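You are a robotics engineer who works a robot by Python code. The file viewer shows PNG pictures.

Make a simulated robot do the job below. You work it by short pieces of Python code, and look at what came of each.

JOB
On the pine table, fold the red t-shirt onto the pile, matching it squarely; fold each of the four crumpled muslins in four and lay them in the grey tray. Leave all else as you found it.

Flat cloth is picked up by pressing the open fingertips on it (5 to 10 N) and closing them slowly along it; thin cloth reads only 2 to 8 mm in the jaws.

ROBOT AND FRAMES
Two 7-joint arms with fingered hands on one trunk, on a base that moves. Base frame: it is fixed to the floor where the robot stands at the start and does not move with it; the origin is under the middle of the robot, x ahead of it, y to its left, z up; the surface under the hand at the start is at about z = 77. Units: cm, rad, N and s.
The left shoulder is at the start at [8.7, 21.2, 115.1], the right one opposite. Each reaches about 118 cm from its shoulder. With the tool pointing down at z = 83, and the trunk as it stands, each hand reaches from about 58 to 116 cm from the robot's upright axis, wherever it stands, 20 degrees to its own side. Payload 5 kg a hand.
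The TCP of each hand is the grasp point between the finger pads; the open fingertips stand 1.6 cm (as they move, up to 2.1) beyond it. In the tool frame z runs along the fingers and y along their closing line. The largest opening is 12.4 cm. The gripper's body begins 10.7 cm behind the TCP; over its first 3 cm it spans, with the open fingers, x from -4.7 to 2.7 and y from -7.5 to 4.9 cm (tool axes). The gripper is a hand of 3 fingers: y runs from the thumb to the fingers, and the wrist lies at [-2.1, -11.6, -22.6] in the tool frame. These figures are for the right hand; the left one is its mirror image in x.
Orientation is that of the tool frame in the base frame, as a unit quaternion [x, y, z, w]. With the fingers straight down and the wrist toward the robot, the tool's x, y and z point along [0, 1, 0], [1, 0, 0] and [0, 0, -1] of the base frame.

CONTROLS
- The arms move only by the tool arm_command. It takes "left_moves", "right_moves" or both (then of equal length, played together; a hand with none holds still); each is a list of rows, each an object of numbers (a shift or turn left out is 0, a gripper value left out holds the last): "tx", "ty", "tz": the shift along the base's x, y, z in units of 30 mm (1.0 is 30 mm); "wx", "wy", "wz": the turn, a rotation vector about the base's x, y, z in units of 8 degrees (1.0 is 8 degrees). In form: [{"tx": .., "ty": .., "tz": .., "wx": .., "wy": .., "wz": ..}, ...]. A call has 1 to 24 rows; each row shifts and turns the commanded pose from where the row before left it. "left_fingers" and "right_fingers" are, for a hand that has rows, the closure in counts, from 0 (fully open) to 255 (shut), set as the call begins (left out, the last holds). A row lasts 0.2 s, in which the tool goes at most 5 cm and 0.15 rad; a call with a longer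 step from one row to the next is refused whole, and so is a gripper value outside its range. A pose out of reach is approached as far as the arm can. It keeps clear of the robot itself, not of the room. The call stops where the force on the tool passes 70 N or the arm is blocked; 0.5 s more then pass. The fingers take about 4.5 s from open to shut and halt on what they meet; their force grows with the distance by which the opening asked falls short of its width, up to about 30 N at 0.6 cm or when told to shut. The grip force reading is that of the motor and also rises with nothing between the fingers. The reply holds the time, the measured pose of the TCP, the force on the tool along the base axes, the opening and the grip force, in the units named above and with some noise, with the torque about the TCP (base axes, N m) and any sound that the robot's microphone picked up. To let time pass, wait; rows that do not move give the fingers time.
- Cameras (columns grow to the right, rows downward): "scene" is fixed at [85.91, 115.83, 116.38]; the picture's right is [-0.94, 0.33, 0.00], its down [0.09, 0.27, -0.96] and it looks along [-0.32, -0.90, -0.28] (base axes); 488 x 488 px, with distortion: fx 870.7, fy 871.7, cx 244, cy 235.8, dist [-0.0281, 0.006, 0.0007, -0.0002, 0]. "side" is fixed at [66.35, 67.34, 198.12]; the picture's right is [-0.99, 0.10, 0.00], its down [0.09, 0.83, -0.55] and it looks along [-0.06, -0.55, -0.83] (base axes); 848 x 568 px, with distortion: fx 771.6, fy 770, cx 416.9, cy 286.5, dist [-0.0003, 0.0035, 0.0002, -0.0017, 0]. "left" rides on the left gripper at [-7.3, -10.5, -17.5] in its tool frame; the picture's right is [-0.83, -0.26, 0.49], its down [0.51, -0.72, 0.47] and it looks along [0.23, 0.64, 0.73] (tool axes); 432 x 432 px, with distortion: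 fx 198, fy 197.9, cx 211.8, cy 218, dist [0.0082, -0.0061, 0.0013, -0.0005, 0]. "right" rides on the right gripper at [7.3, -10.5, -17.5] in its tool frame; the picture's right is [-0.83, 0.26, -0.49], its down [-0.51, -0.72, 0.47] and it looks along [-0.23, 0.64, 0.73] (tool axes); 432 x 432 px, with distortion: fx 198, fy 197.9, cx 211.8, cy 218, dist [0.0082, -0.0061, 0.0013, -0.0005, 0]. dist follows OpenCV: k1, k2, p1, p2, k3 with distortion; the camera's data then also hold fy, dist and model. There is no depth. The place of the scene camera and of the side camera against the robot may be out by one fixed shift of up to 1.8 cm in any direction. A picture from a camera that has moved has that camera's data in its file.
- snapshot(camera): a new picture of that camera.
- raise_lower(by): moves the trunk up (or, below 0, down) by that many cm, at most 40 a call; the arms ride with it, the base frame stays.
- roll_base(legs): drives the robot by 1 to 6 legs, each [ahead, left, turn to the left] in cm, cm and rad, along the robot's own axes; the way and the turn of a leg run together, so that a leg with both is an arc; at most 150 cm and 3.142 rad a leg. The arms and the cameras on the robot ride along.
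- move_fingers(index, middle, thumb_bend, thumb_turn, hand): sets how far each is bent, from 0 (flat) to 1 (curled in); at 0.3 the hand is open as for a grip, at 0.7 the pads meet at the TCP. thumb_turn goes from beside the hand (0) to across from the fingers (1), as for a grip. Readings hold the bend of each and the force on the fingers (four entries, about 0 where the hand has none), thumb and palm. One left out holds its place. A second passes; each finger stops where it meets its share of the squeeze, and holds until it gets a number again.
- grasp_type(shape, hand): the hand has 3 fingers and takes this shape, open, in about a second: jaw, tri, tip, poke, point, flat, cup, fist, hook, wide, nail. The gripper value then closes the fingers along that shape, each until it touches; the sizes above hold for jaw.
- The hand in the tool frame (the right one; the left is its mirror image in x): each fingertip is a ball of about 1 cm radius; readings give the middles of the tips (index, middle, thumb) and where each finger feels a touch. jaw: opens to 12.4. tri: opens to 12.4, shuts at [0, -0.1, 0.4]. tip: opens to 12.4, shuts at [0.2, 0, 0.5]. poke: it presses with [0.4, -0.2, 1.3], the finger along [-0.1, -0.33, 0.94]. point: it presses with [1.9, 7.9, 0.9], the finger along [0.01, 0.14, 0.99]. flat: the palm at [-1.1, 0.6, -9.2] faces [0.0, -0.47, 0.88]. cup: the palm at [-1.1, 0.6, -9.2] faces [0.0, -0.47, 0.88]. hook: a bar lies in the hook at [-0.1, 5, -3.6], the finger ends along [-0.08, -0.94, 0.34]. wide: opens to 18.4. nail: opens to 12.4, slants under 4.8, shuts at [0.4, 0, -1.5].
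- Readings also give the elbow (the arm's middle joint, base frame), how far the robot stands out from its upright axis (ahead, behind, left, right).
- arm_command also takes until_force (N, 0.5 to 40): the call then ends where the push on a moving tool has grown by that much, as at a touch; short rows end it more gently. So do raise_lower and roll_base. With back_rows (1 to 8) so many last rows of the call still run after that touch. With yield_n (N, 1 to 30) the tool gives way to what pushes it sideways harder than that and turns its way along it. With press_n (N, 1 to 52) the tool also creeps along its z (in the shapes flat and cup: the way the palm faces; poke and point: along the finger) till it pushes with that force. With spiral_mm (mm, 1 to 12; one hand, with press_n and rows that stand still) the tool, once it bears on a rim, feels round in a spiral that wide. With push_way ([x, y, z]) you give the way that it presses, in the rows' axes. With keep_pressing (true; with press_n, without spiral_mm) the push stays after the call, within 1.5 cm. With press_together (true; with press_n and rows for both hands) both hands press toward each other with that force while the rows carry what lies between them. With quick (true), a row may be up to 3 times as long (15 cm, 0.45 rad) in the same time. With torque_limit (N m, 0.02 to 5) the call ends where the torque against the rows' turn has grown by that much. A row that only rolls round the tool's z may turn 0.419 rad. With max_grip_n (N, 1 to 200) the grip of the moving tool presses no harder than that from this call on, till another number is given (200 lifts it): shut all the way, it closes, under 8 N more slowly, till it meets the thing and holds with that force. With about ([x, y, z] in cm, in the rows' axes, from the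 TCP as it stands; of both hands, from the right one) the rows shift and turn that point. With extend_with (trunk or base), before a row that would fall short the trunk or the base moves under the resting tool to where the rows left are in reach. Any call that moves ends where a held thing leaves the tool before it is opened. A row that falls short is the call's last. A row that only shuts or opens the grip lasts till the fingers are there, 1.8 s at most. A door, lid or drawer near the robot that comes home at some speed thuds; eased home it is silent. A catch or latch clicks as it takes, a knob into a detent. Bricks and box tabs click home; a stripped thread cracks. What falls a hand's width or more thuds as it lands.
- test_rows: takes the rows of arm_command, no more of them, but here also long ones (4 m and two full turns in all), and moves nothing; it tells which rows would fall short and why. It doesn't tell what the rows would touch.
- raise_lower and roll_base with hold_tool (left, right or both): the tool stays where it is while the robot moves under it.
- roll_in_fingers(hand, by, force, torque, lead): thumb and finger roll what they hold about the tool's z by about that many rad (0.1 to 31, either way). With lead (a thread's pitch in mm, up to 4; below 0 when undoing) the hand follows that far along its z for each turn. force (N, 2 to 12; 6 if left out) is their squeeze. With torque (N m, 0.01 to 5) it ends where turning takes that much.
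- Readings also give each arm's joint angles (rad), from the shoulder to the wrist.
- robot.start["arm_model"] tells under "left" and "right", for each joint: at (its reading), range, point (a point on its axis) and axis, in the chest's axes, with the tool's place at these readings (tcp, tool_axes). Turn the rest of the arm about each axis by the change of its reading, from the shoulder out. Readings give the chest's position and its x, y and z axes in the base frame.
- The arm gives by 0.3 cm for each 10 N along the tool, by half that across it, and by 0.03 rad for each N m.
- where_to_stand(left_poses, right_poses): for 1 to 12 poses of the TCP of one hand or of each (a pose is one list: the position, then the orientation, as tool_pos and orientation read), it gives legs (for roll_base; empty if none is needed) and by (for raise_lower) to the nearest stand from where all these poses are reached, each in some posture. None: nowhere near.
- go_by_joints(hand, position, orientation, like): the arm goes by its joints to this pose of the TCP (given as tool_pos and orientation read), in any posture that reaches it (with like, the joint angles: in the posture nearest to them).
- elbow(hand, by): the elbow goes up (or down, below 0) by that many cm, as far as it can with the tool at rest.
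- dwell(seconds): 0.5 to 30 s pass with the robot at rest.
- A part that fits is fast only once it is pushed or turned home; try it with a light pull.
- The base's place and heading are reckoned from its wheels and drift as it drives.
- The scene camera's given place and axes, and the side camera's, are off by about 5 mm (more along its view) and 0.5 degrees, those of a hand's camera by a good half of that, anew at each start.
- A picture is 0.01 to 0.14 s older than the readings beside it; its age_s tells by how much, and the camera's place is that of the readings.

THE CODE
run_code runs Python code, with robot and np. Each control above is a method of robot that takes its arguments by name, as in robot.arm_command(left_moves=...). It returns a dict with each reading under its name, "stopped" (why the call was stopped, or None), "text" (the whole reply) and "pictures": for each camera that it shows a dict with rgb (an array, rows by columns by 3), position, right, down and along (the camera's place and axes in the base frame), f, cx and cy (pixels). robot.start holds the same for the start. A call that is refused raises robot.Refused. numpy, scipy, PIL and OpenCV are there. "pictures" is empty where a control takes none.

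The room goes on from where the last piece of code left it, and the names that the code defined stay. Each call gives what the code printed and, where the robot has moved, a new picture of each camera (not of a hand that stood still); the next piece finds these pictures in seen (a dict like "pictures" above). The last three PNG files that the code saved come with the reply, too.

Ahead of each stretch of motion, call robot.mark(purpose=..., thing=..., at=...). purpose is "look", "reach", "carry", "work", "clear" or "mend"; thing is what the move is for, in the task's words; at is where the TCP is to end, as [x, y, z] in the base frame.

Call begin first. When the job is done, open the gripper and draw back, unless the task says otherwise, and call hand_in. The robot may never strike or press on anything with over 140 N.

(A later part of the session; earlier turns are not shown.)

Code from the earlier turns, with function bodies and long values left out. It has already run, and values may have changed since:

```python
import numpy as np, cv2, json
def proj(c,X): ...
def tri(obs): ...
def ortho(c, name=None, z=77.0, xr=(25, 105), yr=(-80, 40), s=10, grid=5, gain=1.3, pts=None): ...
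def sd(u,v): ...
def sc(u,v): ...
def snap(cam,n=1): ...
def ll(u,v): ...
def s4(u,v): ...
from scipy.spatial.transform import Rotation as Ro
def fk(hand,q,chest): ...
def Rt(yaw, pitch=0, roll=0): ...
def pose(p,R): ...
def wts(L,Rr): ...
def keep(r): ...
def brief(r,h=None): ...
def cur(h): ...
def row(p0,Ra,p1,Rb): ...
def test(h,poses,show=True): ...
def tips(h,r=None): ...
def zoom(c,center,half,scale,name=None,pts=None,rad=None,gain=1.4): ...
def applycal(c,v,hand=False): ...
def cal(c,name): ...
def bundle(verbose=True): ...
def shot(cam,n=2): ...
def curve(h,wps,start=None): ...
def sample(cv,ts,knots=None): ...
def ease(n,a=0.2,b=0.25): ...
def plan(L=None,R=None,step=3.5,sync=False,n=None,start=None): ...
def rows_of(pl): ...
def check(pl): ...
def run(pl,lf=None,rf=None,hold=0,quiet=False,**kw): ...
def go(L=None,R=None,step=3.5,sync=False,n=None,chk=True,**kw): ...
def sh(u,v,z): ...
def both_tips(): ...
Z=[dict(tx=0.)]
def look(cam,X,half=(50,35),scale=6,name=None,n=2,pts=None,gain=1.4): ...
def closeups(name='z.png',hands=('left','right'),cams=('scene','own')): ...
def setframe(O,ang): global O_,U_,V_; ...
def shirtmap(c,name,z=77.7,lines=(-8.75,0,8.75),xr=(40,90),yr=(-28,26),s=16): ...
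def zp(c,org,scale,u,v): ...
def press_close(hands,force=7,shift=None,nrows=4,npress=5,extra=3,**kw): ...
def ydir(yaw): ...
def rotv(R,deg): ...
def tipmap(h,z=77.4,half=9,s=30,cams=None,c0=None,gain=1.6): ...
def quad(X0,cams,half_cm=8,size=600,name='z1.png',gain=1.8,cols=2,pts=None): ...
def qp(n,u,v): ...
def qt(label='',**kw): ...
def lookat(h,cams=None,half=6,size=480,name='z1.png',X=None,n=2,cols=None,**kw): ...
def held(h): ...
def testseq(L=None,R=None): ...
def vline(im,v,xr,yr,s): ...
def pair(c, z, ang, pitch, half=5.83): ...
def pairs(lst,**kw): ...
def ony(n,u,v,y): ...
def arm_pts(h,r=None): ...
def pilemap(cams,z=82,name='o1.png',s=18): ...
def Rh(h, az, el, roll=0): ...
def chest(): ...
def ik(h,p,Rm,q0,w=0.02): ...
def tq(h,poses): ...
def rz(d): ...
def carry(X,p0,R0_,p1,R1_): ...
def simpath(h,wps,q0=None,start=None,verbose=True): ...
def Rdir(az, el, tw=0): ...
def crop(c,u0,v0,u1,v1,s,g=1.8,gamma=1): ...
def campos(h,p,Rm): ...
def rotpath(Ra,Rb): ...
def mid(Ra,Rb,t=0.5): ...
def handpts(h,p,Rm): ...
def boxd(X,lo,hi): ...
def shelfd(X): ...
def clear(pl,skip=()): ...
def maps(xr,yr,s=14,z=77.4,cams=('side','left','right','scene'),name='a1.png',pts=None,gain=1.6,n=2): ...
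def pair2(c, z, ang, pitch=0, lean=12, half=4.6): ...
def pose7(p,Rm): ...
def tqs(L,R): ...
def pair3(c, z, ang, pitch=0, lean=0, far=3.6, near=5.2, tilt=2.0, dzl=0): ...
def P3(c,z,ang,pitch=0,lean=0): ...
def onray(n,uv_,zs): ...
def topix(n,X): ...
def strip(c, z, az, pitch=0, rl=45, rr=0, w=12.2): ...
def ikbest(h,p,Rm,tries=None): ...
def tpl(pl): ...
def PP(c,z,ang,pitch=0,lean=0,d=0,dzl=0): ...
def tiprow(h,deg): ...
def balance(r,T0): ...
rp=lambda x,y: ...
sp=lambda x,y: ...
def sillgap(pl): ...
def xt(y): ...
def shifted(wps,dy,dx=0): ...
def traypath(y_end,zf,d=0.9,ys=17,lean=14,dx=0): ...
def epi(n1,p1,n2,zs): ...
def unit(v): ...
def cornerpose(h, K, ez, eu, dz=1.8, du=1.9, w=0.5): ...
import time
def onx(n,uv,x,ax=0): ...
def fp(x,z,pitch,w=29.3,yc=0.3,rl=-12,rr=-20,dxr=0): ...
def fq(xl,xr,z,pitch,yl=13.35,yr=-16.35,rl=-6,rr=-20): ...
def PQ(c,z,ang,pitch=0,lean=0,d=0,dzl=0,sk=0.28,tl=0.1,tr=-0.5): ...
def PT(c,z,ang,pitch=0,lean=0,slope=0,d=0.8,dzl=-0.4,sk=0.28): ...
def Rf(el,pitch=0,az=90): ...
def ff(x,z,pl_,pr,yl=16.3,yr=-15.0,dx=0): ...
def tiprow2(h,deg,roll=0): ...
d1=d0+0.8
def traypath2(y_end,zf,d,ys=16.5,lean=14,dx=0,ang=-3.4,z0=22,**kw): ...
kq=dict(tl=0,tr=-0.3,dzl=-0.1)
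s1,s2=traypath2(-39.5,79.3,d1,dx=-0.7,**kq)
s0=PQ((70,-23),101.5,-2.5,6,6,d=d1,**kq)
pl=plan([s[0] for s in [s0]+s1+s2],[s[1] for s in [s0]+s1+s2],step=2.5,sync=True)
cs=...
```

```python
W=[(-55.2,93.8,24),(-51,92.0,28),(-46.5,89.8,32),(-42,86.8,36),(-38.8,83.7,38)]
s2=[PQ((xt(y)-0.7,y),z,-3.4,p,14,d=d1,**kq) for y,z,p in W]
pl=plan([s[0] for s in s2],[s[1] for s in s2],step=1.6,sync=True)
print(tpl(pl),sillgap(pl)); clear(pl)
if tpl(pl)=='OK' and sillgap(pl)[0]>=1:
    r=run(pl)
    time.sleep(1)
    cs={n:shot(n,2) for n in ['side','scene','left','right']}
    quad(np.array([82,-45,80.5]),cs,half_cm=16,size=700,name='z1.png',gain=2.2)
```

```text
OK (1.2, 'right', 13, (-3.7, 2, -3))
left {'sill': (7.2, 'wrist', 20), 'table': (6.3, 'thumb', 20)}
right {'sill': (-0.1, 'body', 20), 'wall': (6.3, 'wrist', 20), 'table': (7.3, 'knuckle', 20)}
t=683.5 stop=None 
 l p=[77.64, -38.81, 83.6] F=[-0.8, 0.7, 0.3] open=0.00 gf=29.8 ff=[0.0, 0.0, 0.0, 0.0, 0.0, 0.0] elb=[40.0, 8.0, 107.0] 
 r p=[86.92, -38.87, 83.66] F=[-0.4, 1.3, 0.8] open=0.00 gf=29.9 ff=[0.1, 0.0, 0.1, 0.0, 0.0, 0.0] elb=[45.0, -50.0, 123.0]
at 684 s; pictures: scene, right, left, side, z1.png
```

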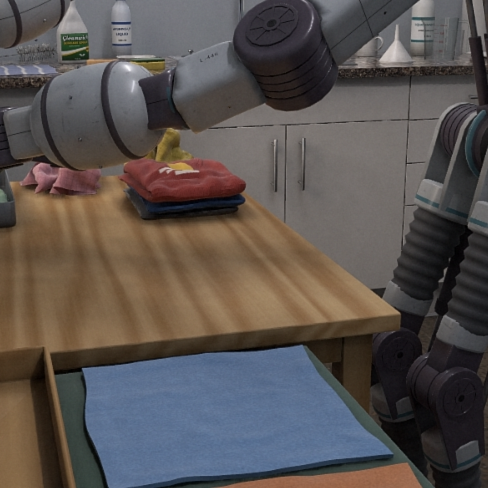

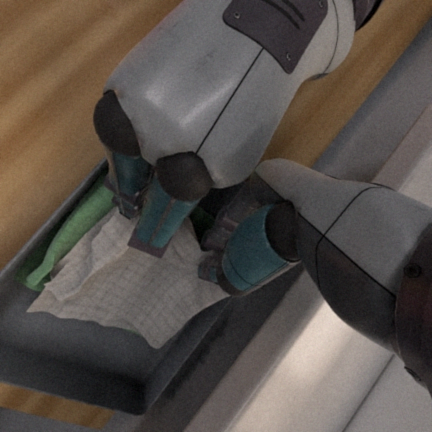

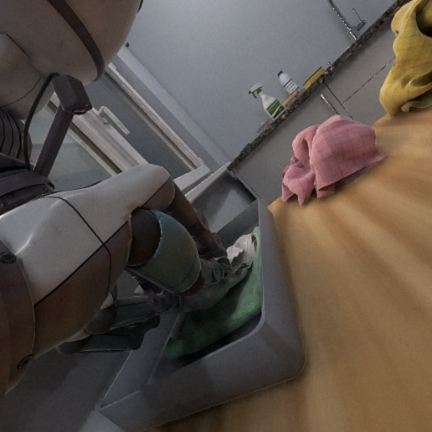

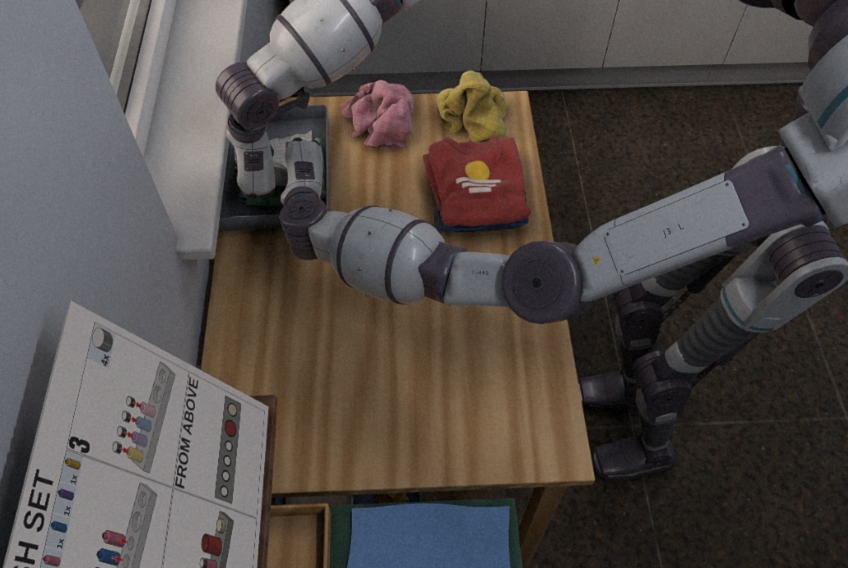

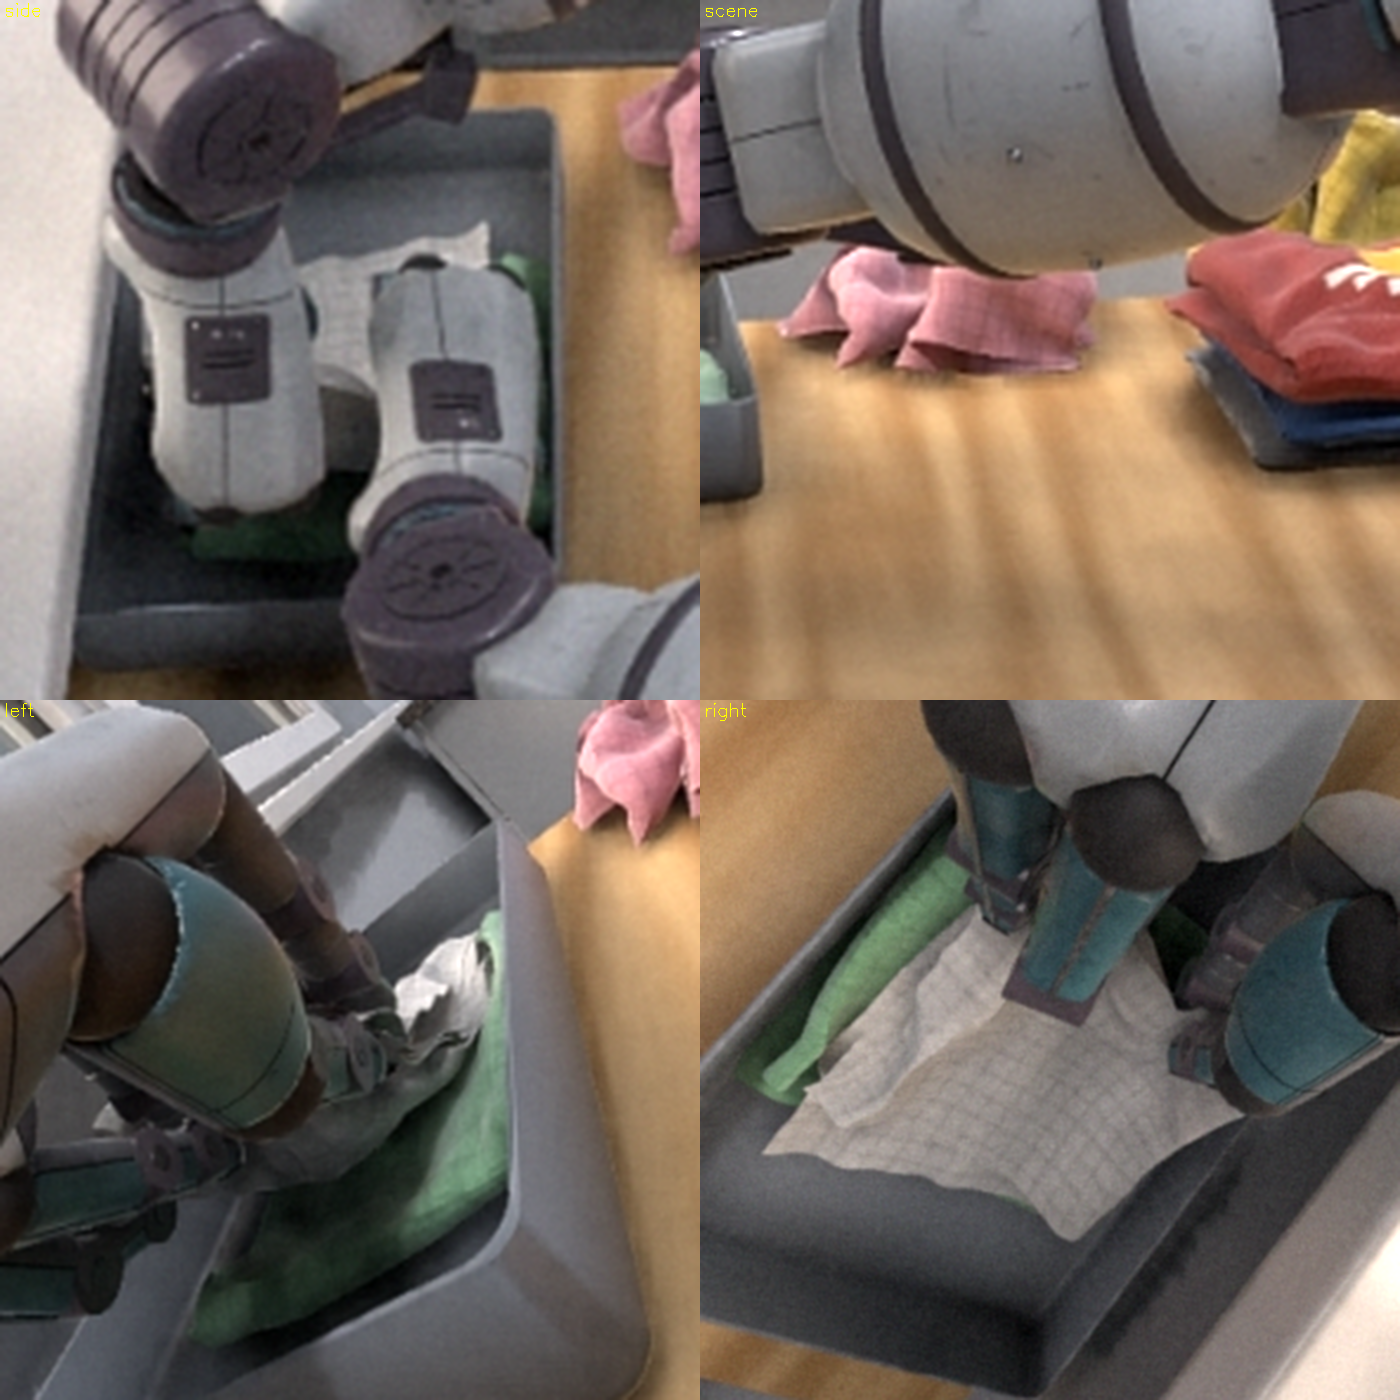

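```python
pL,RL=cur('left'); pR,RR=cur('right')
zb=-RR[:,2]; print(zb)
robot.mark(purpose='clear',thing='white muslin',at=[float(v) for v in pR+[-12,8,18]])
r=keep(robot.arm_command(left_moves=Z*4,right_moves=Z*4,left_fingers=190,right_fingers=190)); brief(r)
e1=np.array([-0.7,2.2,3.0]); e2=np.array([-2.5,4.5,8.5])
pl=plan([(pL+e1,RL),(pL+e2,RL)],[(pR+e1,RR),(pR+e2,RR)],step=1.8,sync=True)
print(tpl(pl),sillgap(pl))
r=run(pl)
time.sleep(1)
cs={n:shot(n,2) for n in ['side','scene','left','right']}
quad(np.array([82,-45,80.5]),cs,half_cm=16,size=700,name='z1.png',gain=2.2)
```

```text
[-0.20928083  0.61263654  0.76215353]
t=685.9 stop=None 
 l p=[77.66, -38.8, 83.61] F=[-0.7, 0.9, 0.3] open=3.23 gf=0.1 ff=[0.0, 0.0, 0.0, 0.0, 0.0, 0.0] elb=[40.0, 8.0, 107.0] 
 r p=[86.87, -38.72, 83.64] F=[-0.2, 1.1, 0.6] open=3.14 gf=0.0 ff=[0.0, 0.0, 0.0, 0.0, 0.0, 0.1] elb=[45.0, -50.0, 123.0]
OK (2.2, 'right', 0, (-4.7, 4.9, -10.7))
t=687.8 stop=None 
 l p=[75.14, -34.3, 92.11] F=[-1.1, 0.4, 0.4] open=3.23 gf=0.1 ff=[0.0, 0.1, 0.0, 0.0, 0.0, 0.0] elb=[41.0, 19.0, 109.0] 
 r p=[84.43, -34.53, 92.18] F=[0.1, 0.6, 0.7] open=3.14 gf=0.1 ff=[0.0, 0.1, 0.0, 0.0, 0.0, 0.1] elb=[45.0, -53.0, 128.0]
at 688 s; pictures: scene, right, left, side, z1.png
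```

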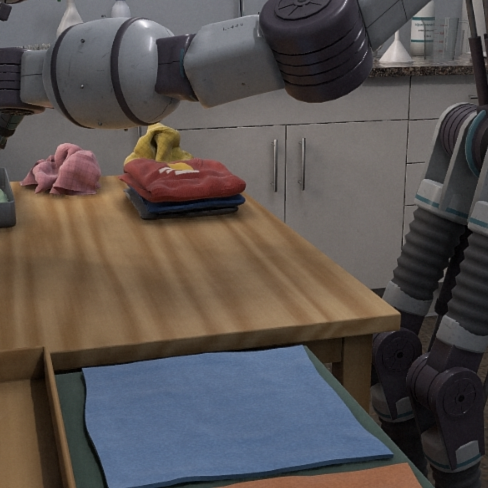

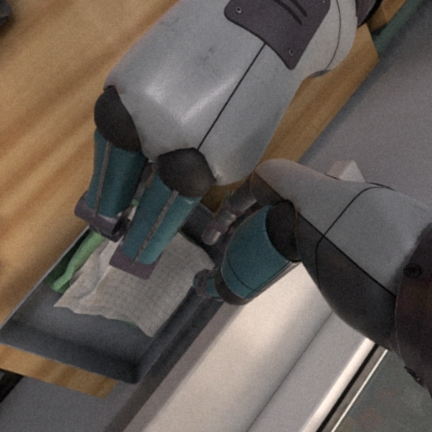

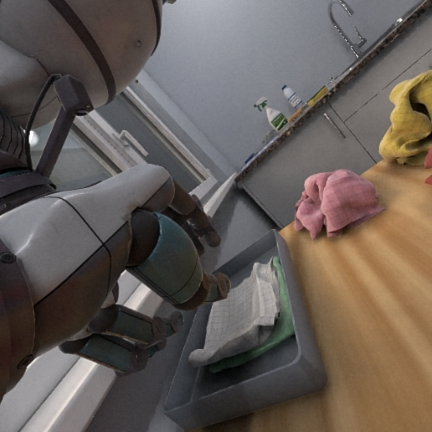

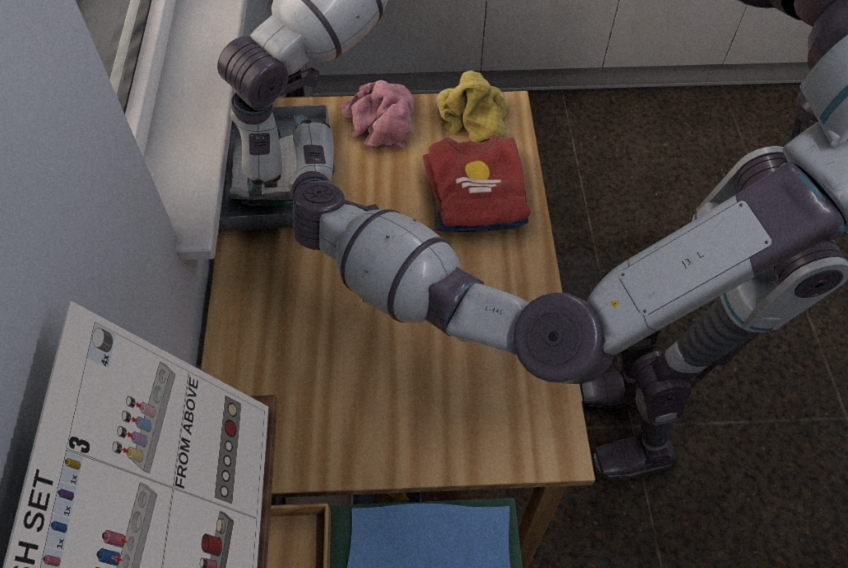

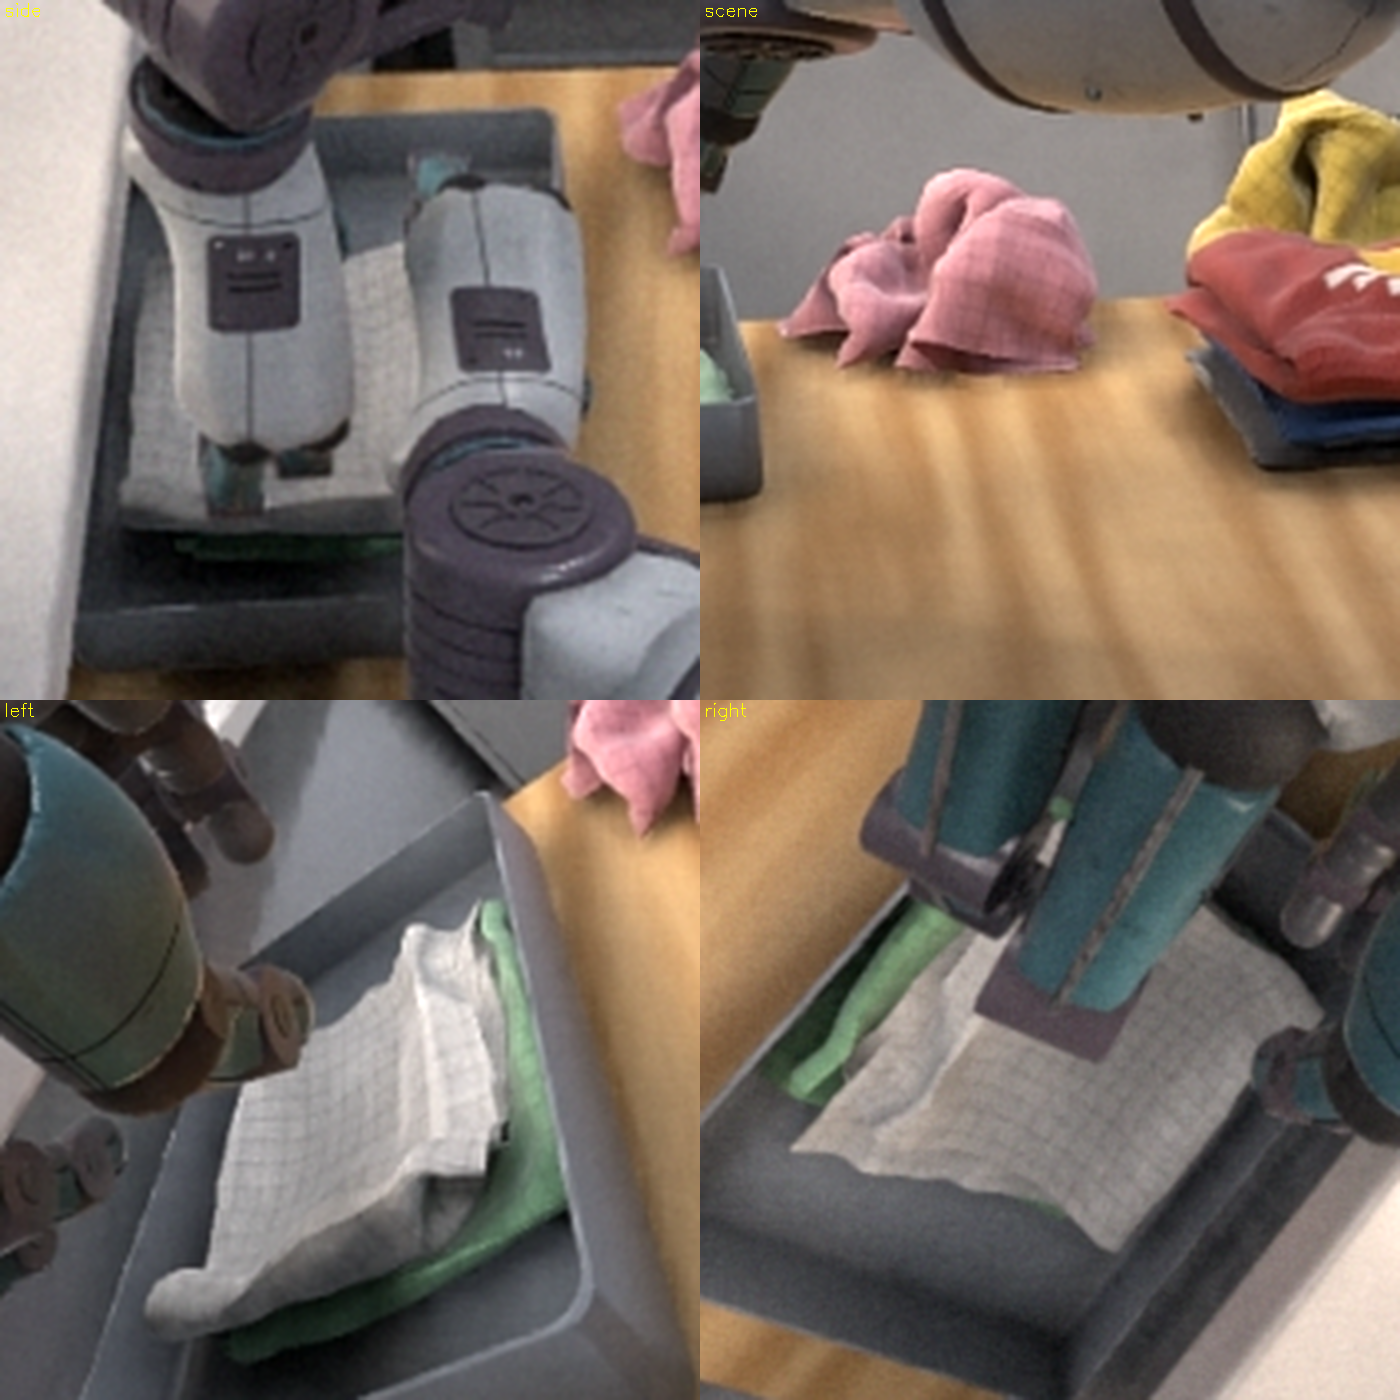

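```python
cs={n:shot(n,5) for n in ['side','scene','left','right']}
CA=cs
quad(np.array([62.5,-55,80]),{n:cs[n] for n in ['side','scene','left']},half_cm=10,size=800,name='z1.png',gain=2.2)
```

```text
at 688 s; pictures: z1.png
```

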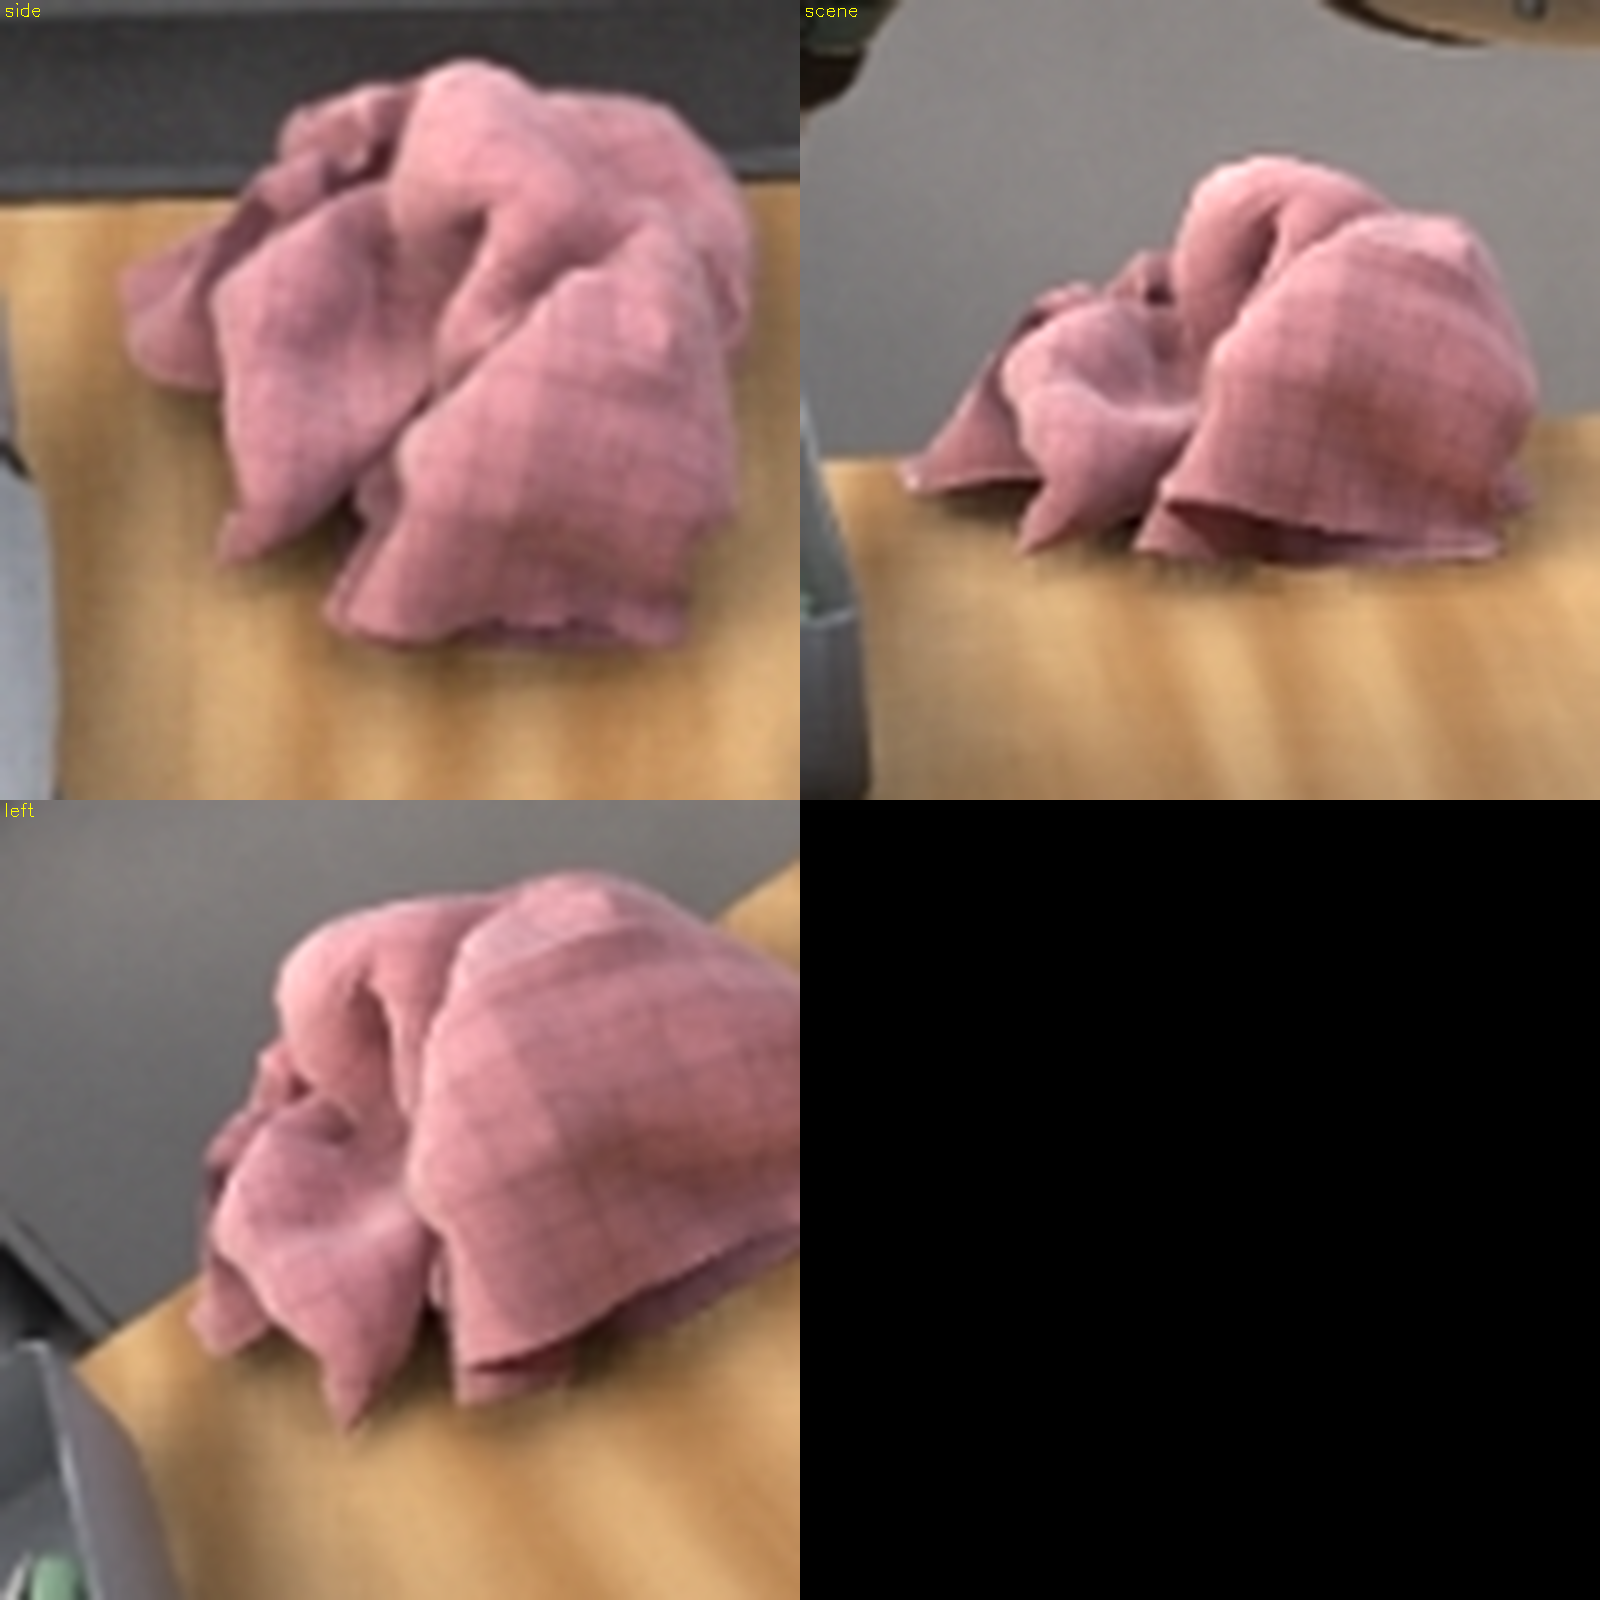

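```python
B=qt('tip B',side=(230,560),scene=(1025,550),left=(345,1432))
A=qt('corner A',side=(682,643),scene=(1500,550))
F1=qt('fold top',side=(345,625),scene=(1168,495),left=(470,1372))
F2=qt('fold low',side=(328,612),scene=(1138,548),left=(460,1403))
E=qt('lobe B left',side=(215,295),scene=(1005,375),left=(213,1240))
C=qt('far tip',side=(130,360),scene=(915,492),left=(220,1355))
T=qt('top',side=(640,330),scene=(1465,255),left=(605,905))
qt('kink',side=(240,510),scene=(1043,490),left=(322,1365))
quad(B+[-1.5,-1.5,1.5],{n:cs[n] for n in ['side','scene','left']},half_cm=4.5,size=600,name='z2.png',gain=2.2,cols=3)
```

```text
tip B [ 67.21 -53.29  76.97] [0.   0.16 0.15]
corner A [ 56.33 -49.19  77.13] [0.01 0.01]
fold top [ 64.33 -48.62  79.17] [0.22 0.08 0.28]
fold low [ 64.81 -50.82  77.4 ] [0.1 0.1 0.2]
lobe B left [ 66.86 -59.22  80.34] [0.18 0.12 0.29]
far tip [ 69.09 -60.61  77.  ] [0.24 0.16 0.37]
top [ 56.34 -52.68  83.99] [0.6  0.14 0.52]
kink [ 66.69 -53.6   78.45] [0.17 0.1  0.27]
at 688 s; pictures: z2.png
```

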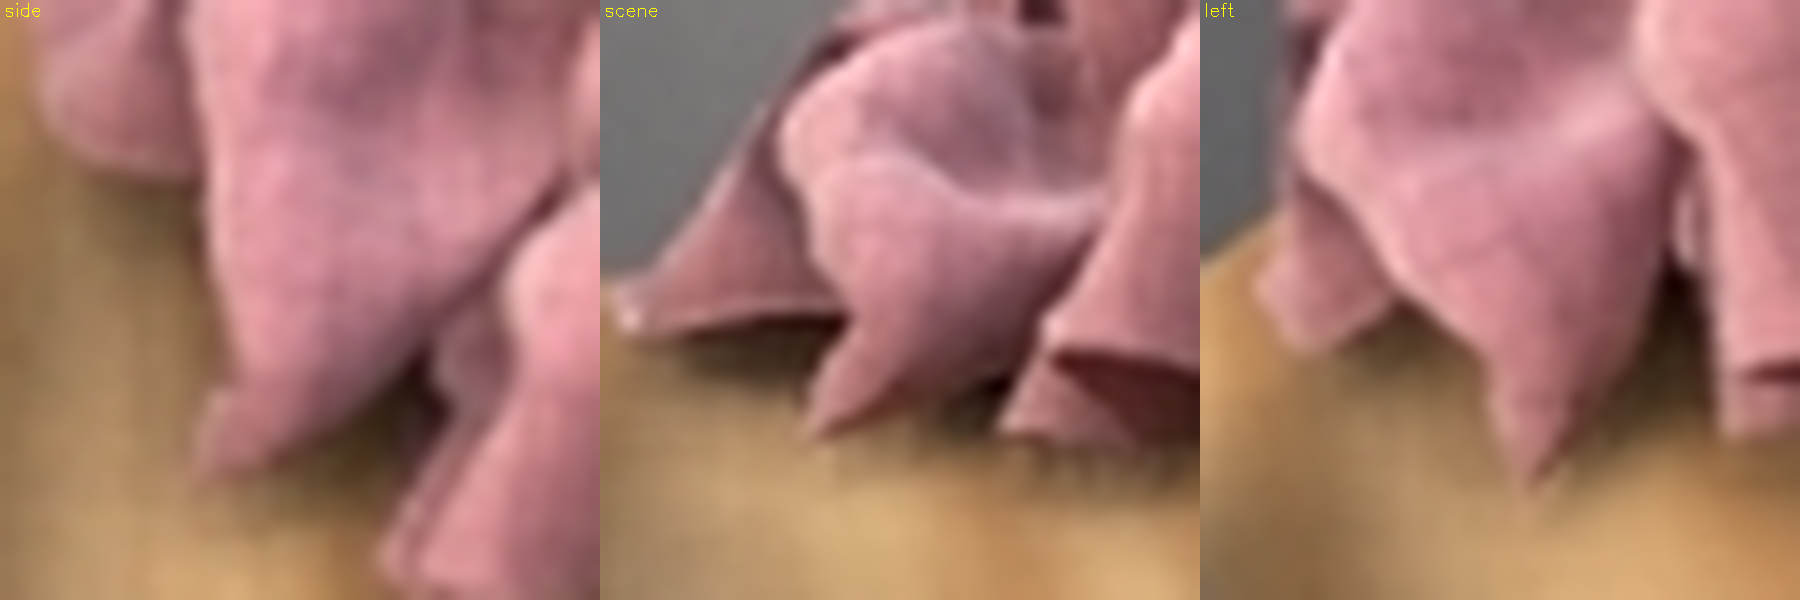

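```python
Lw=[([66,-36,95],Rt(-88,15,5)),([56.5,-44,91.5],Rt(-80,0,0))]
Rw=[([77,-39,95.5],Rt(88,-15,-5)),([68.5,-49,92],Rt(90,0,0))]
pl=plan(Lw,Rw,step=3,sync=True)
print(tpl(pl),sillgap(pl)); clear(pl)
print(Ro.from_matrix(cur('left')[1].T@Lw[0][1]).magnitude(),Ro.from_matrix(cur('right')[1].T@Rw[0][1]).magnitude())
print(cur('left')[1][:,2],Lw[0][1][:,2],cur('right')[1][:,2],Rw[0][1][:,2])
```

```text
OK (3.9, 'right', 0, (-3.7, 4, -3))
left {}
right {'sill': (4.3, 'knuckle', 0)}
0.42354582132616386 0.4329162887948595
[ 0.21025815 -0.60796744 -0.76561551] [ 0.09610093 -0.2546354  -0.96225019] [ 0.2119429  -0.61274027 -0.76133407] [ 0.07810437 -0.26071879 -0.96225019]
at 688 s; pictures: scene, side
```

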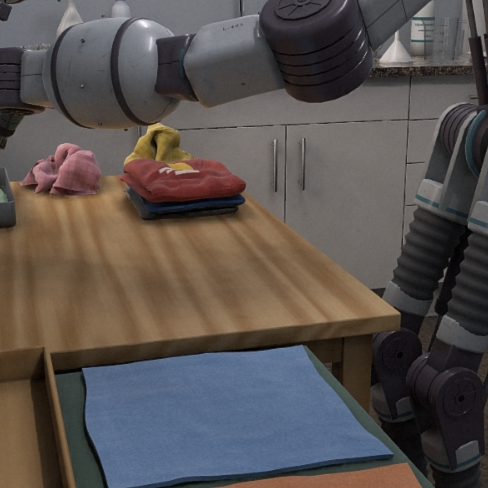

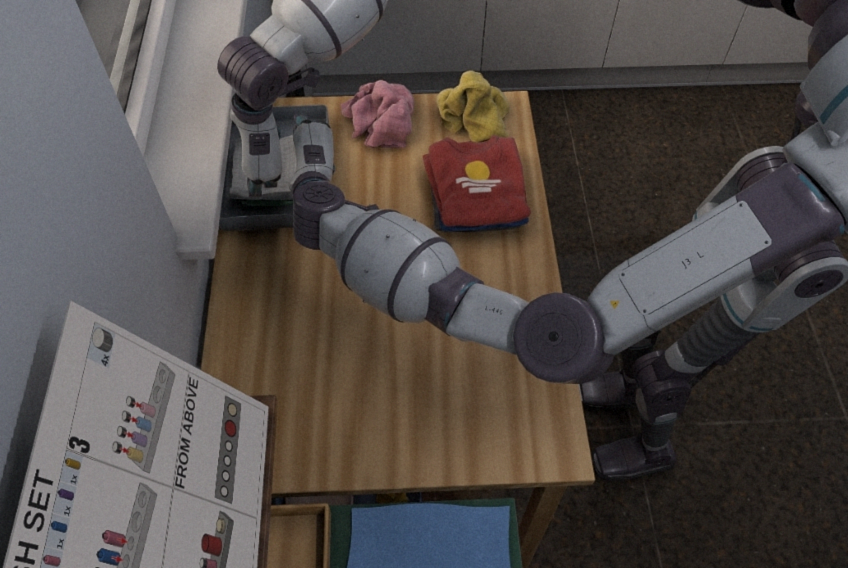

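```python
robot.mark(purpose='reach',thing='pink muslin',at=[66.5,-54.5,79.0])
r=run(pl)
cs={n:shot(n,4) for n in ['side','scene','left','right']}
CB=cs
quad(np.array([62,-54,79.5]),cs,half_cm=11,size=800,name='z1.png',gain=2.2)
maps((68,100),(-65,-25),s=18,z=81,cams=('side','left'),name='a1.png')
```

```text
t=690.6 stop=None 
 l p=[56.54, -44.03, 91.56] F=[-0.7, 0.2, 0.9] open=3.23 gf=0.1 ff=[0.0, 0.0, 0.1, 0.0, 0.1, 0.0] elb=[50.0, 7.0, 133.0] 
 r p=[68.51, -48.95, 92.09] F=[-0.3, 0.5, 0.6] open=3.14 gf=0.1 ff=[0.0, 0.1, 0.0, 0.1, 0.0, 0.0] elb=[29.0, -71.0, 125.0]
at 691 s; pictures: scene, right, left, side, z1.png, a1.png
```

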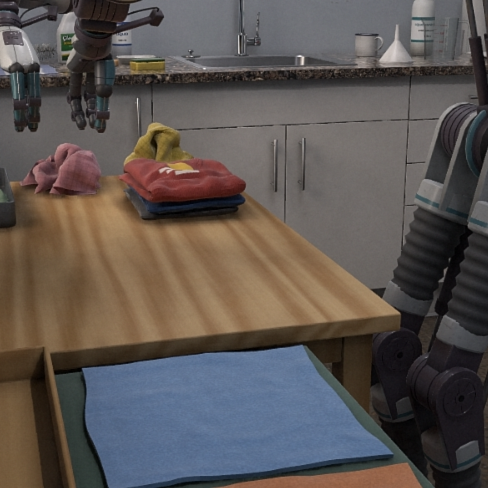

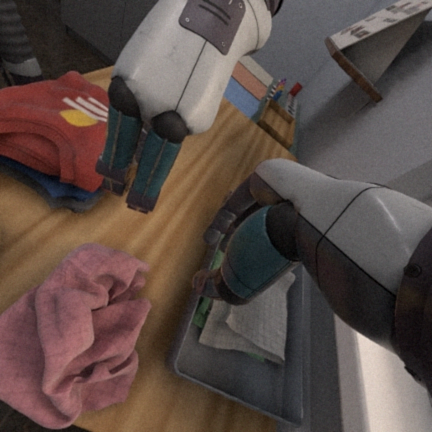

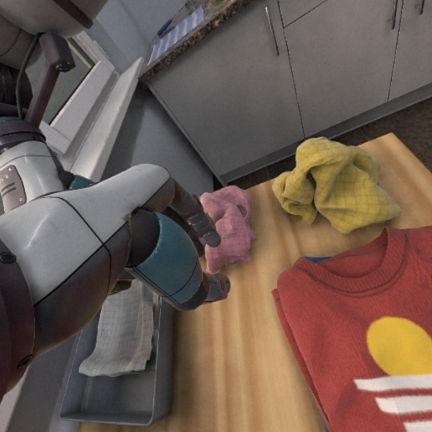

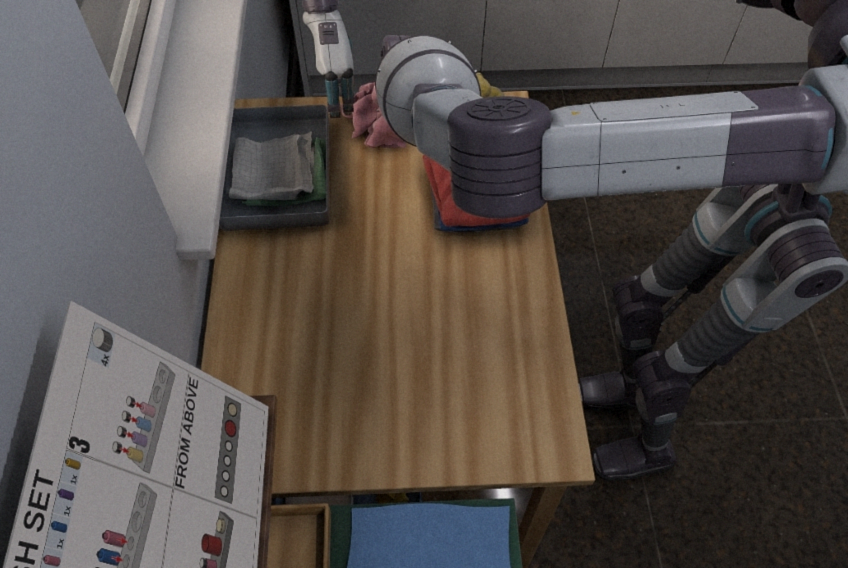

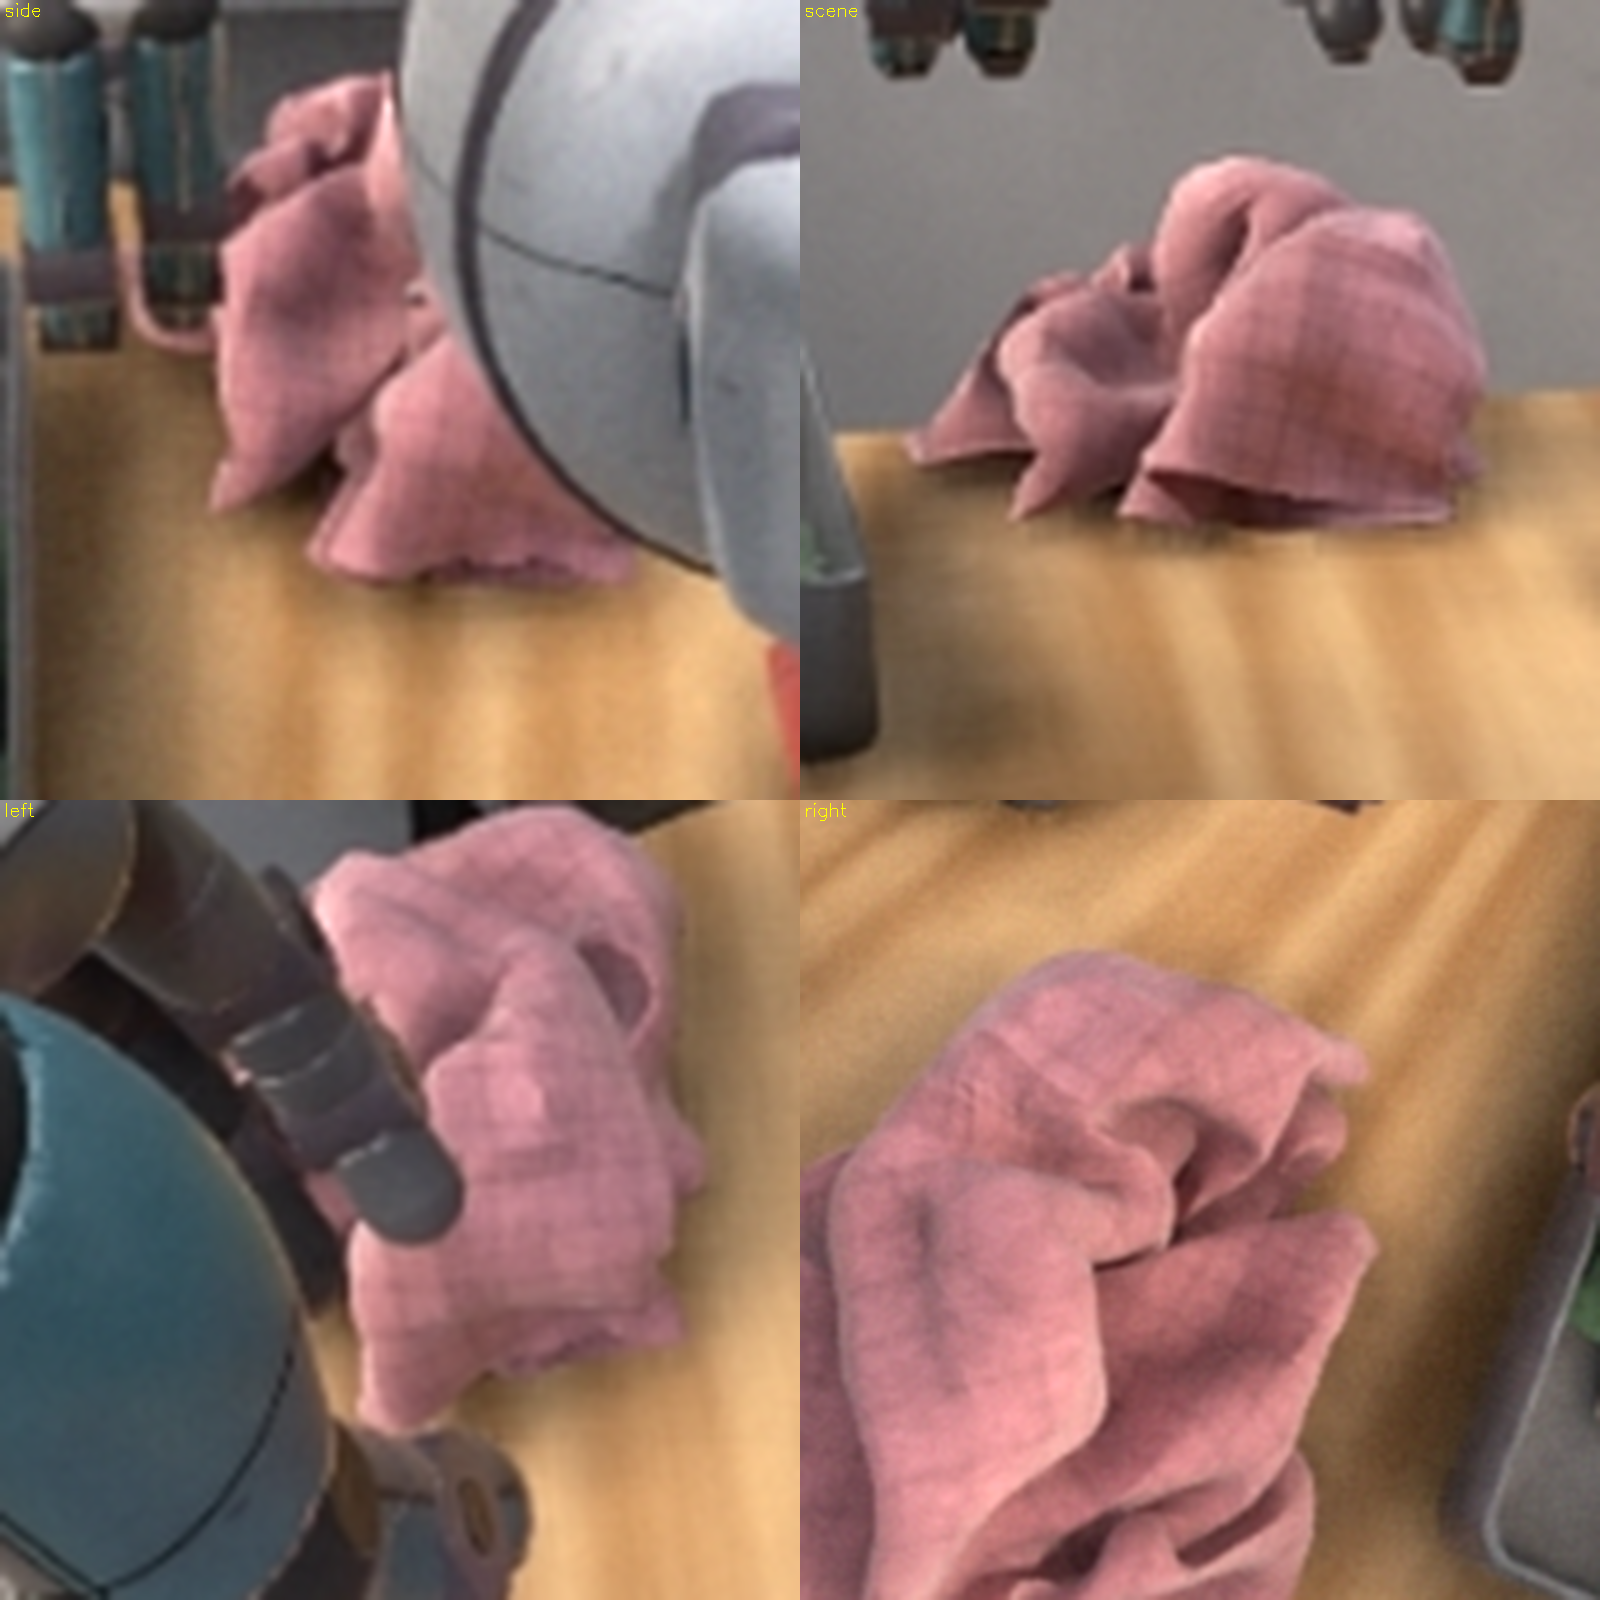

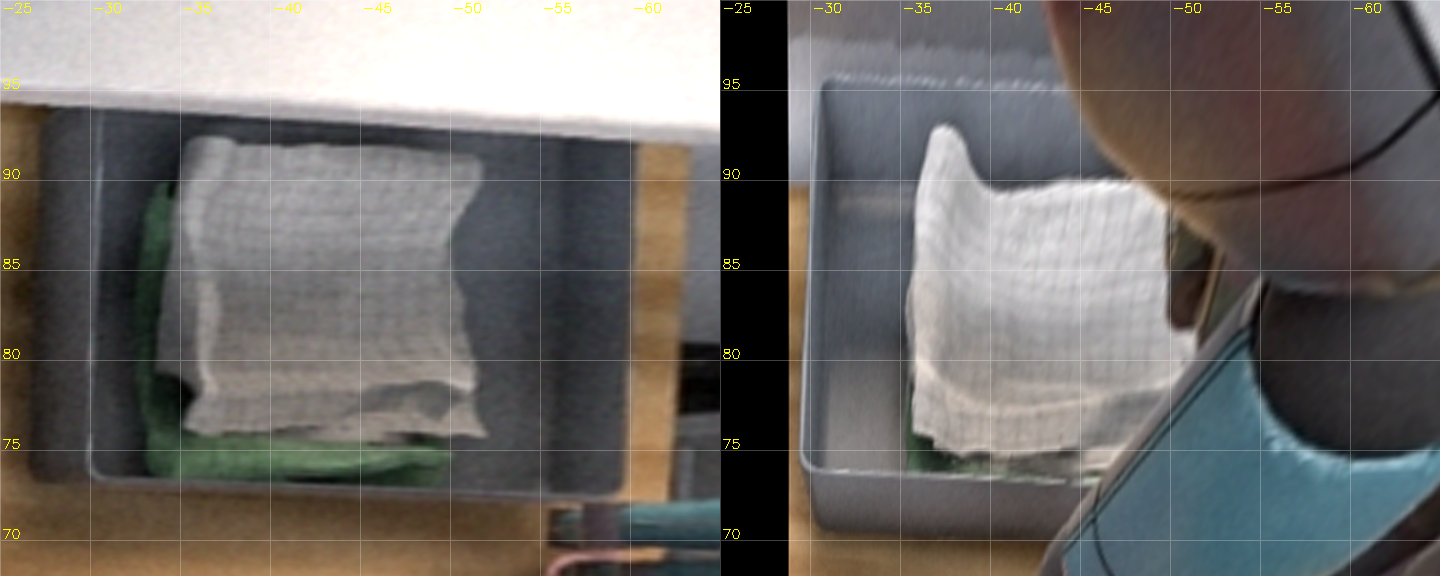

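```python
cs={n:shot(n,10) for n in ['scene','left','right']}
quad(np.array([58.5,-50,78]),{n:cs[n] for n in ['left','scene']},half_cm=5,size=800,name='z1.png',gain=2.6)
quad(np.array([64,-56,79]),{'right':cs['right']},half_cm=12,size=1100,name='z2.png',gain=2.6,cols=1,pts=[B,A,F1,F2,E,C])
```

```text
at 691 s; pictures: z1.png, z2.png
```

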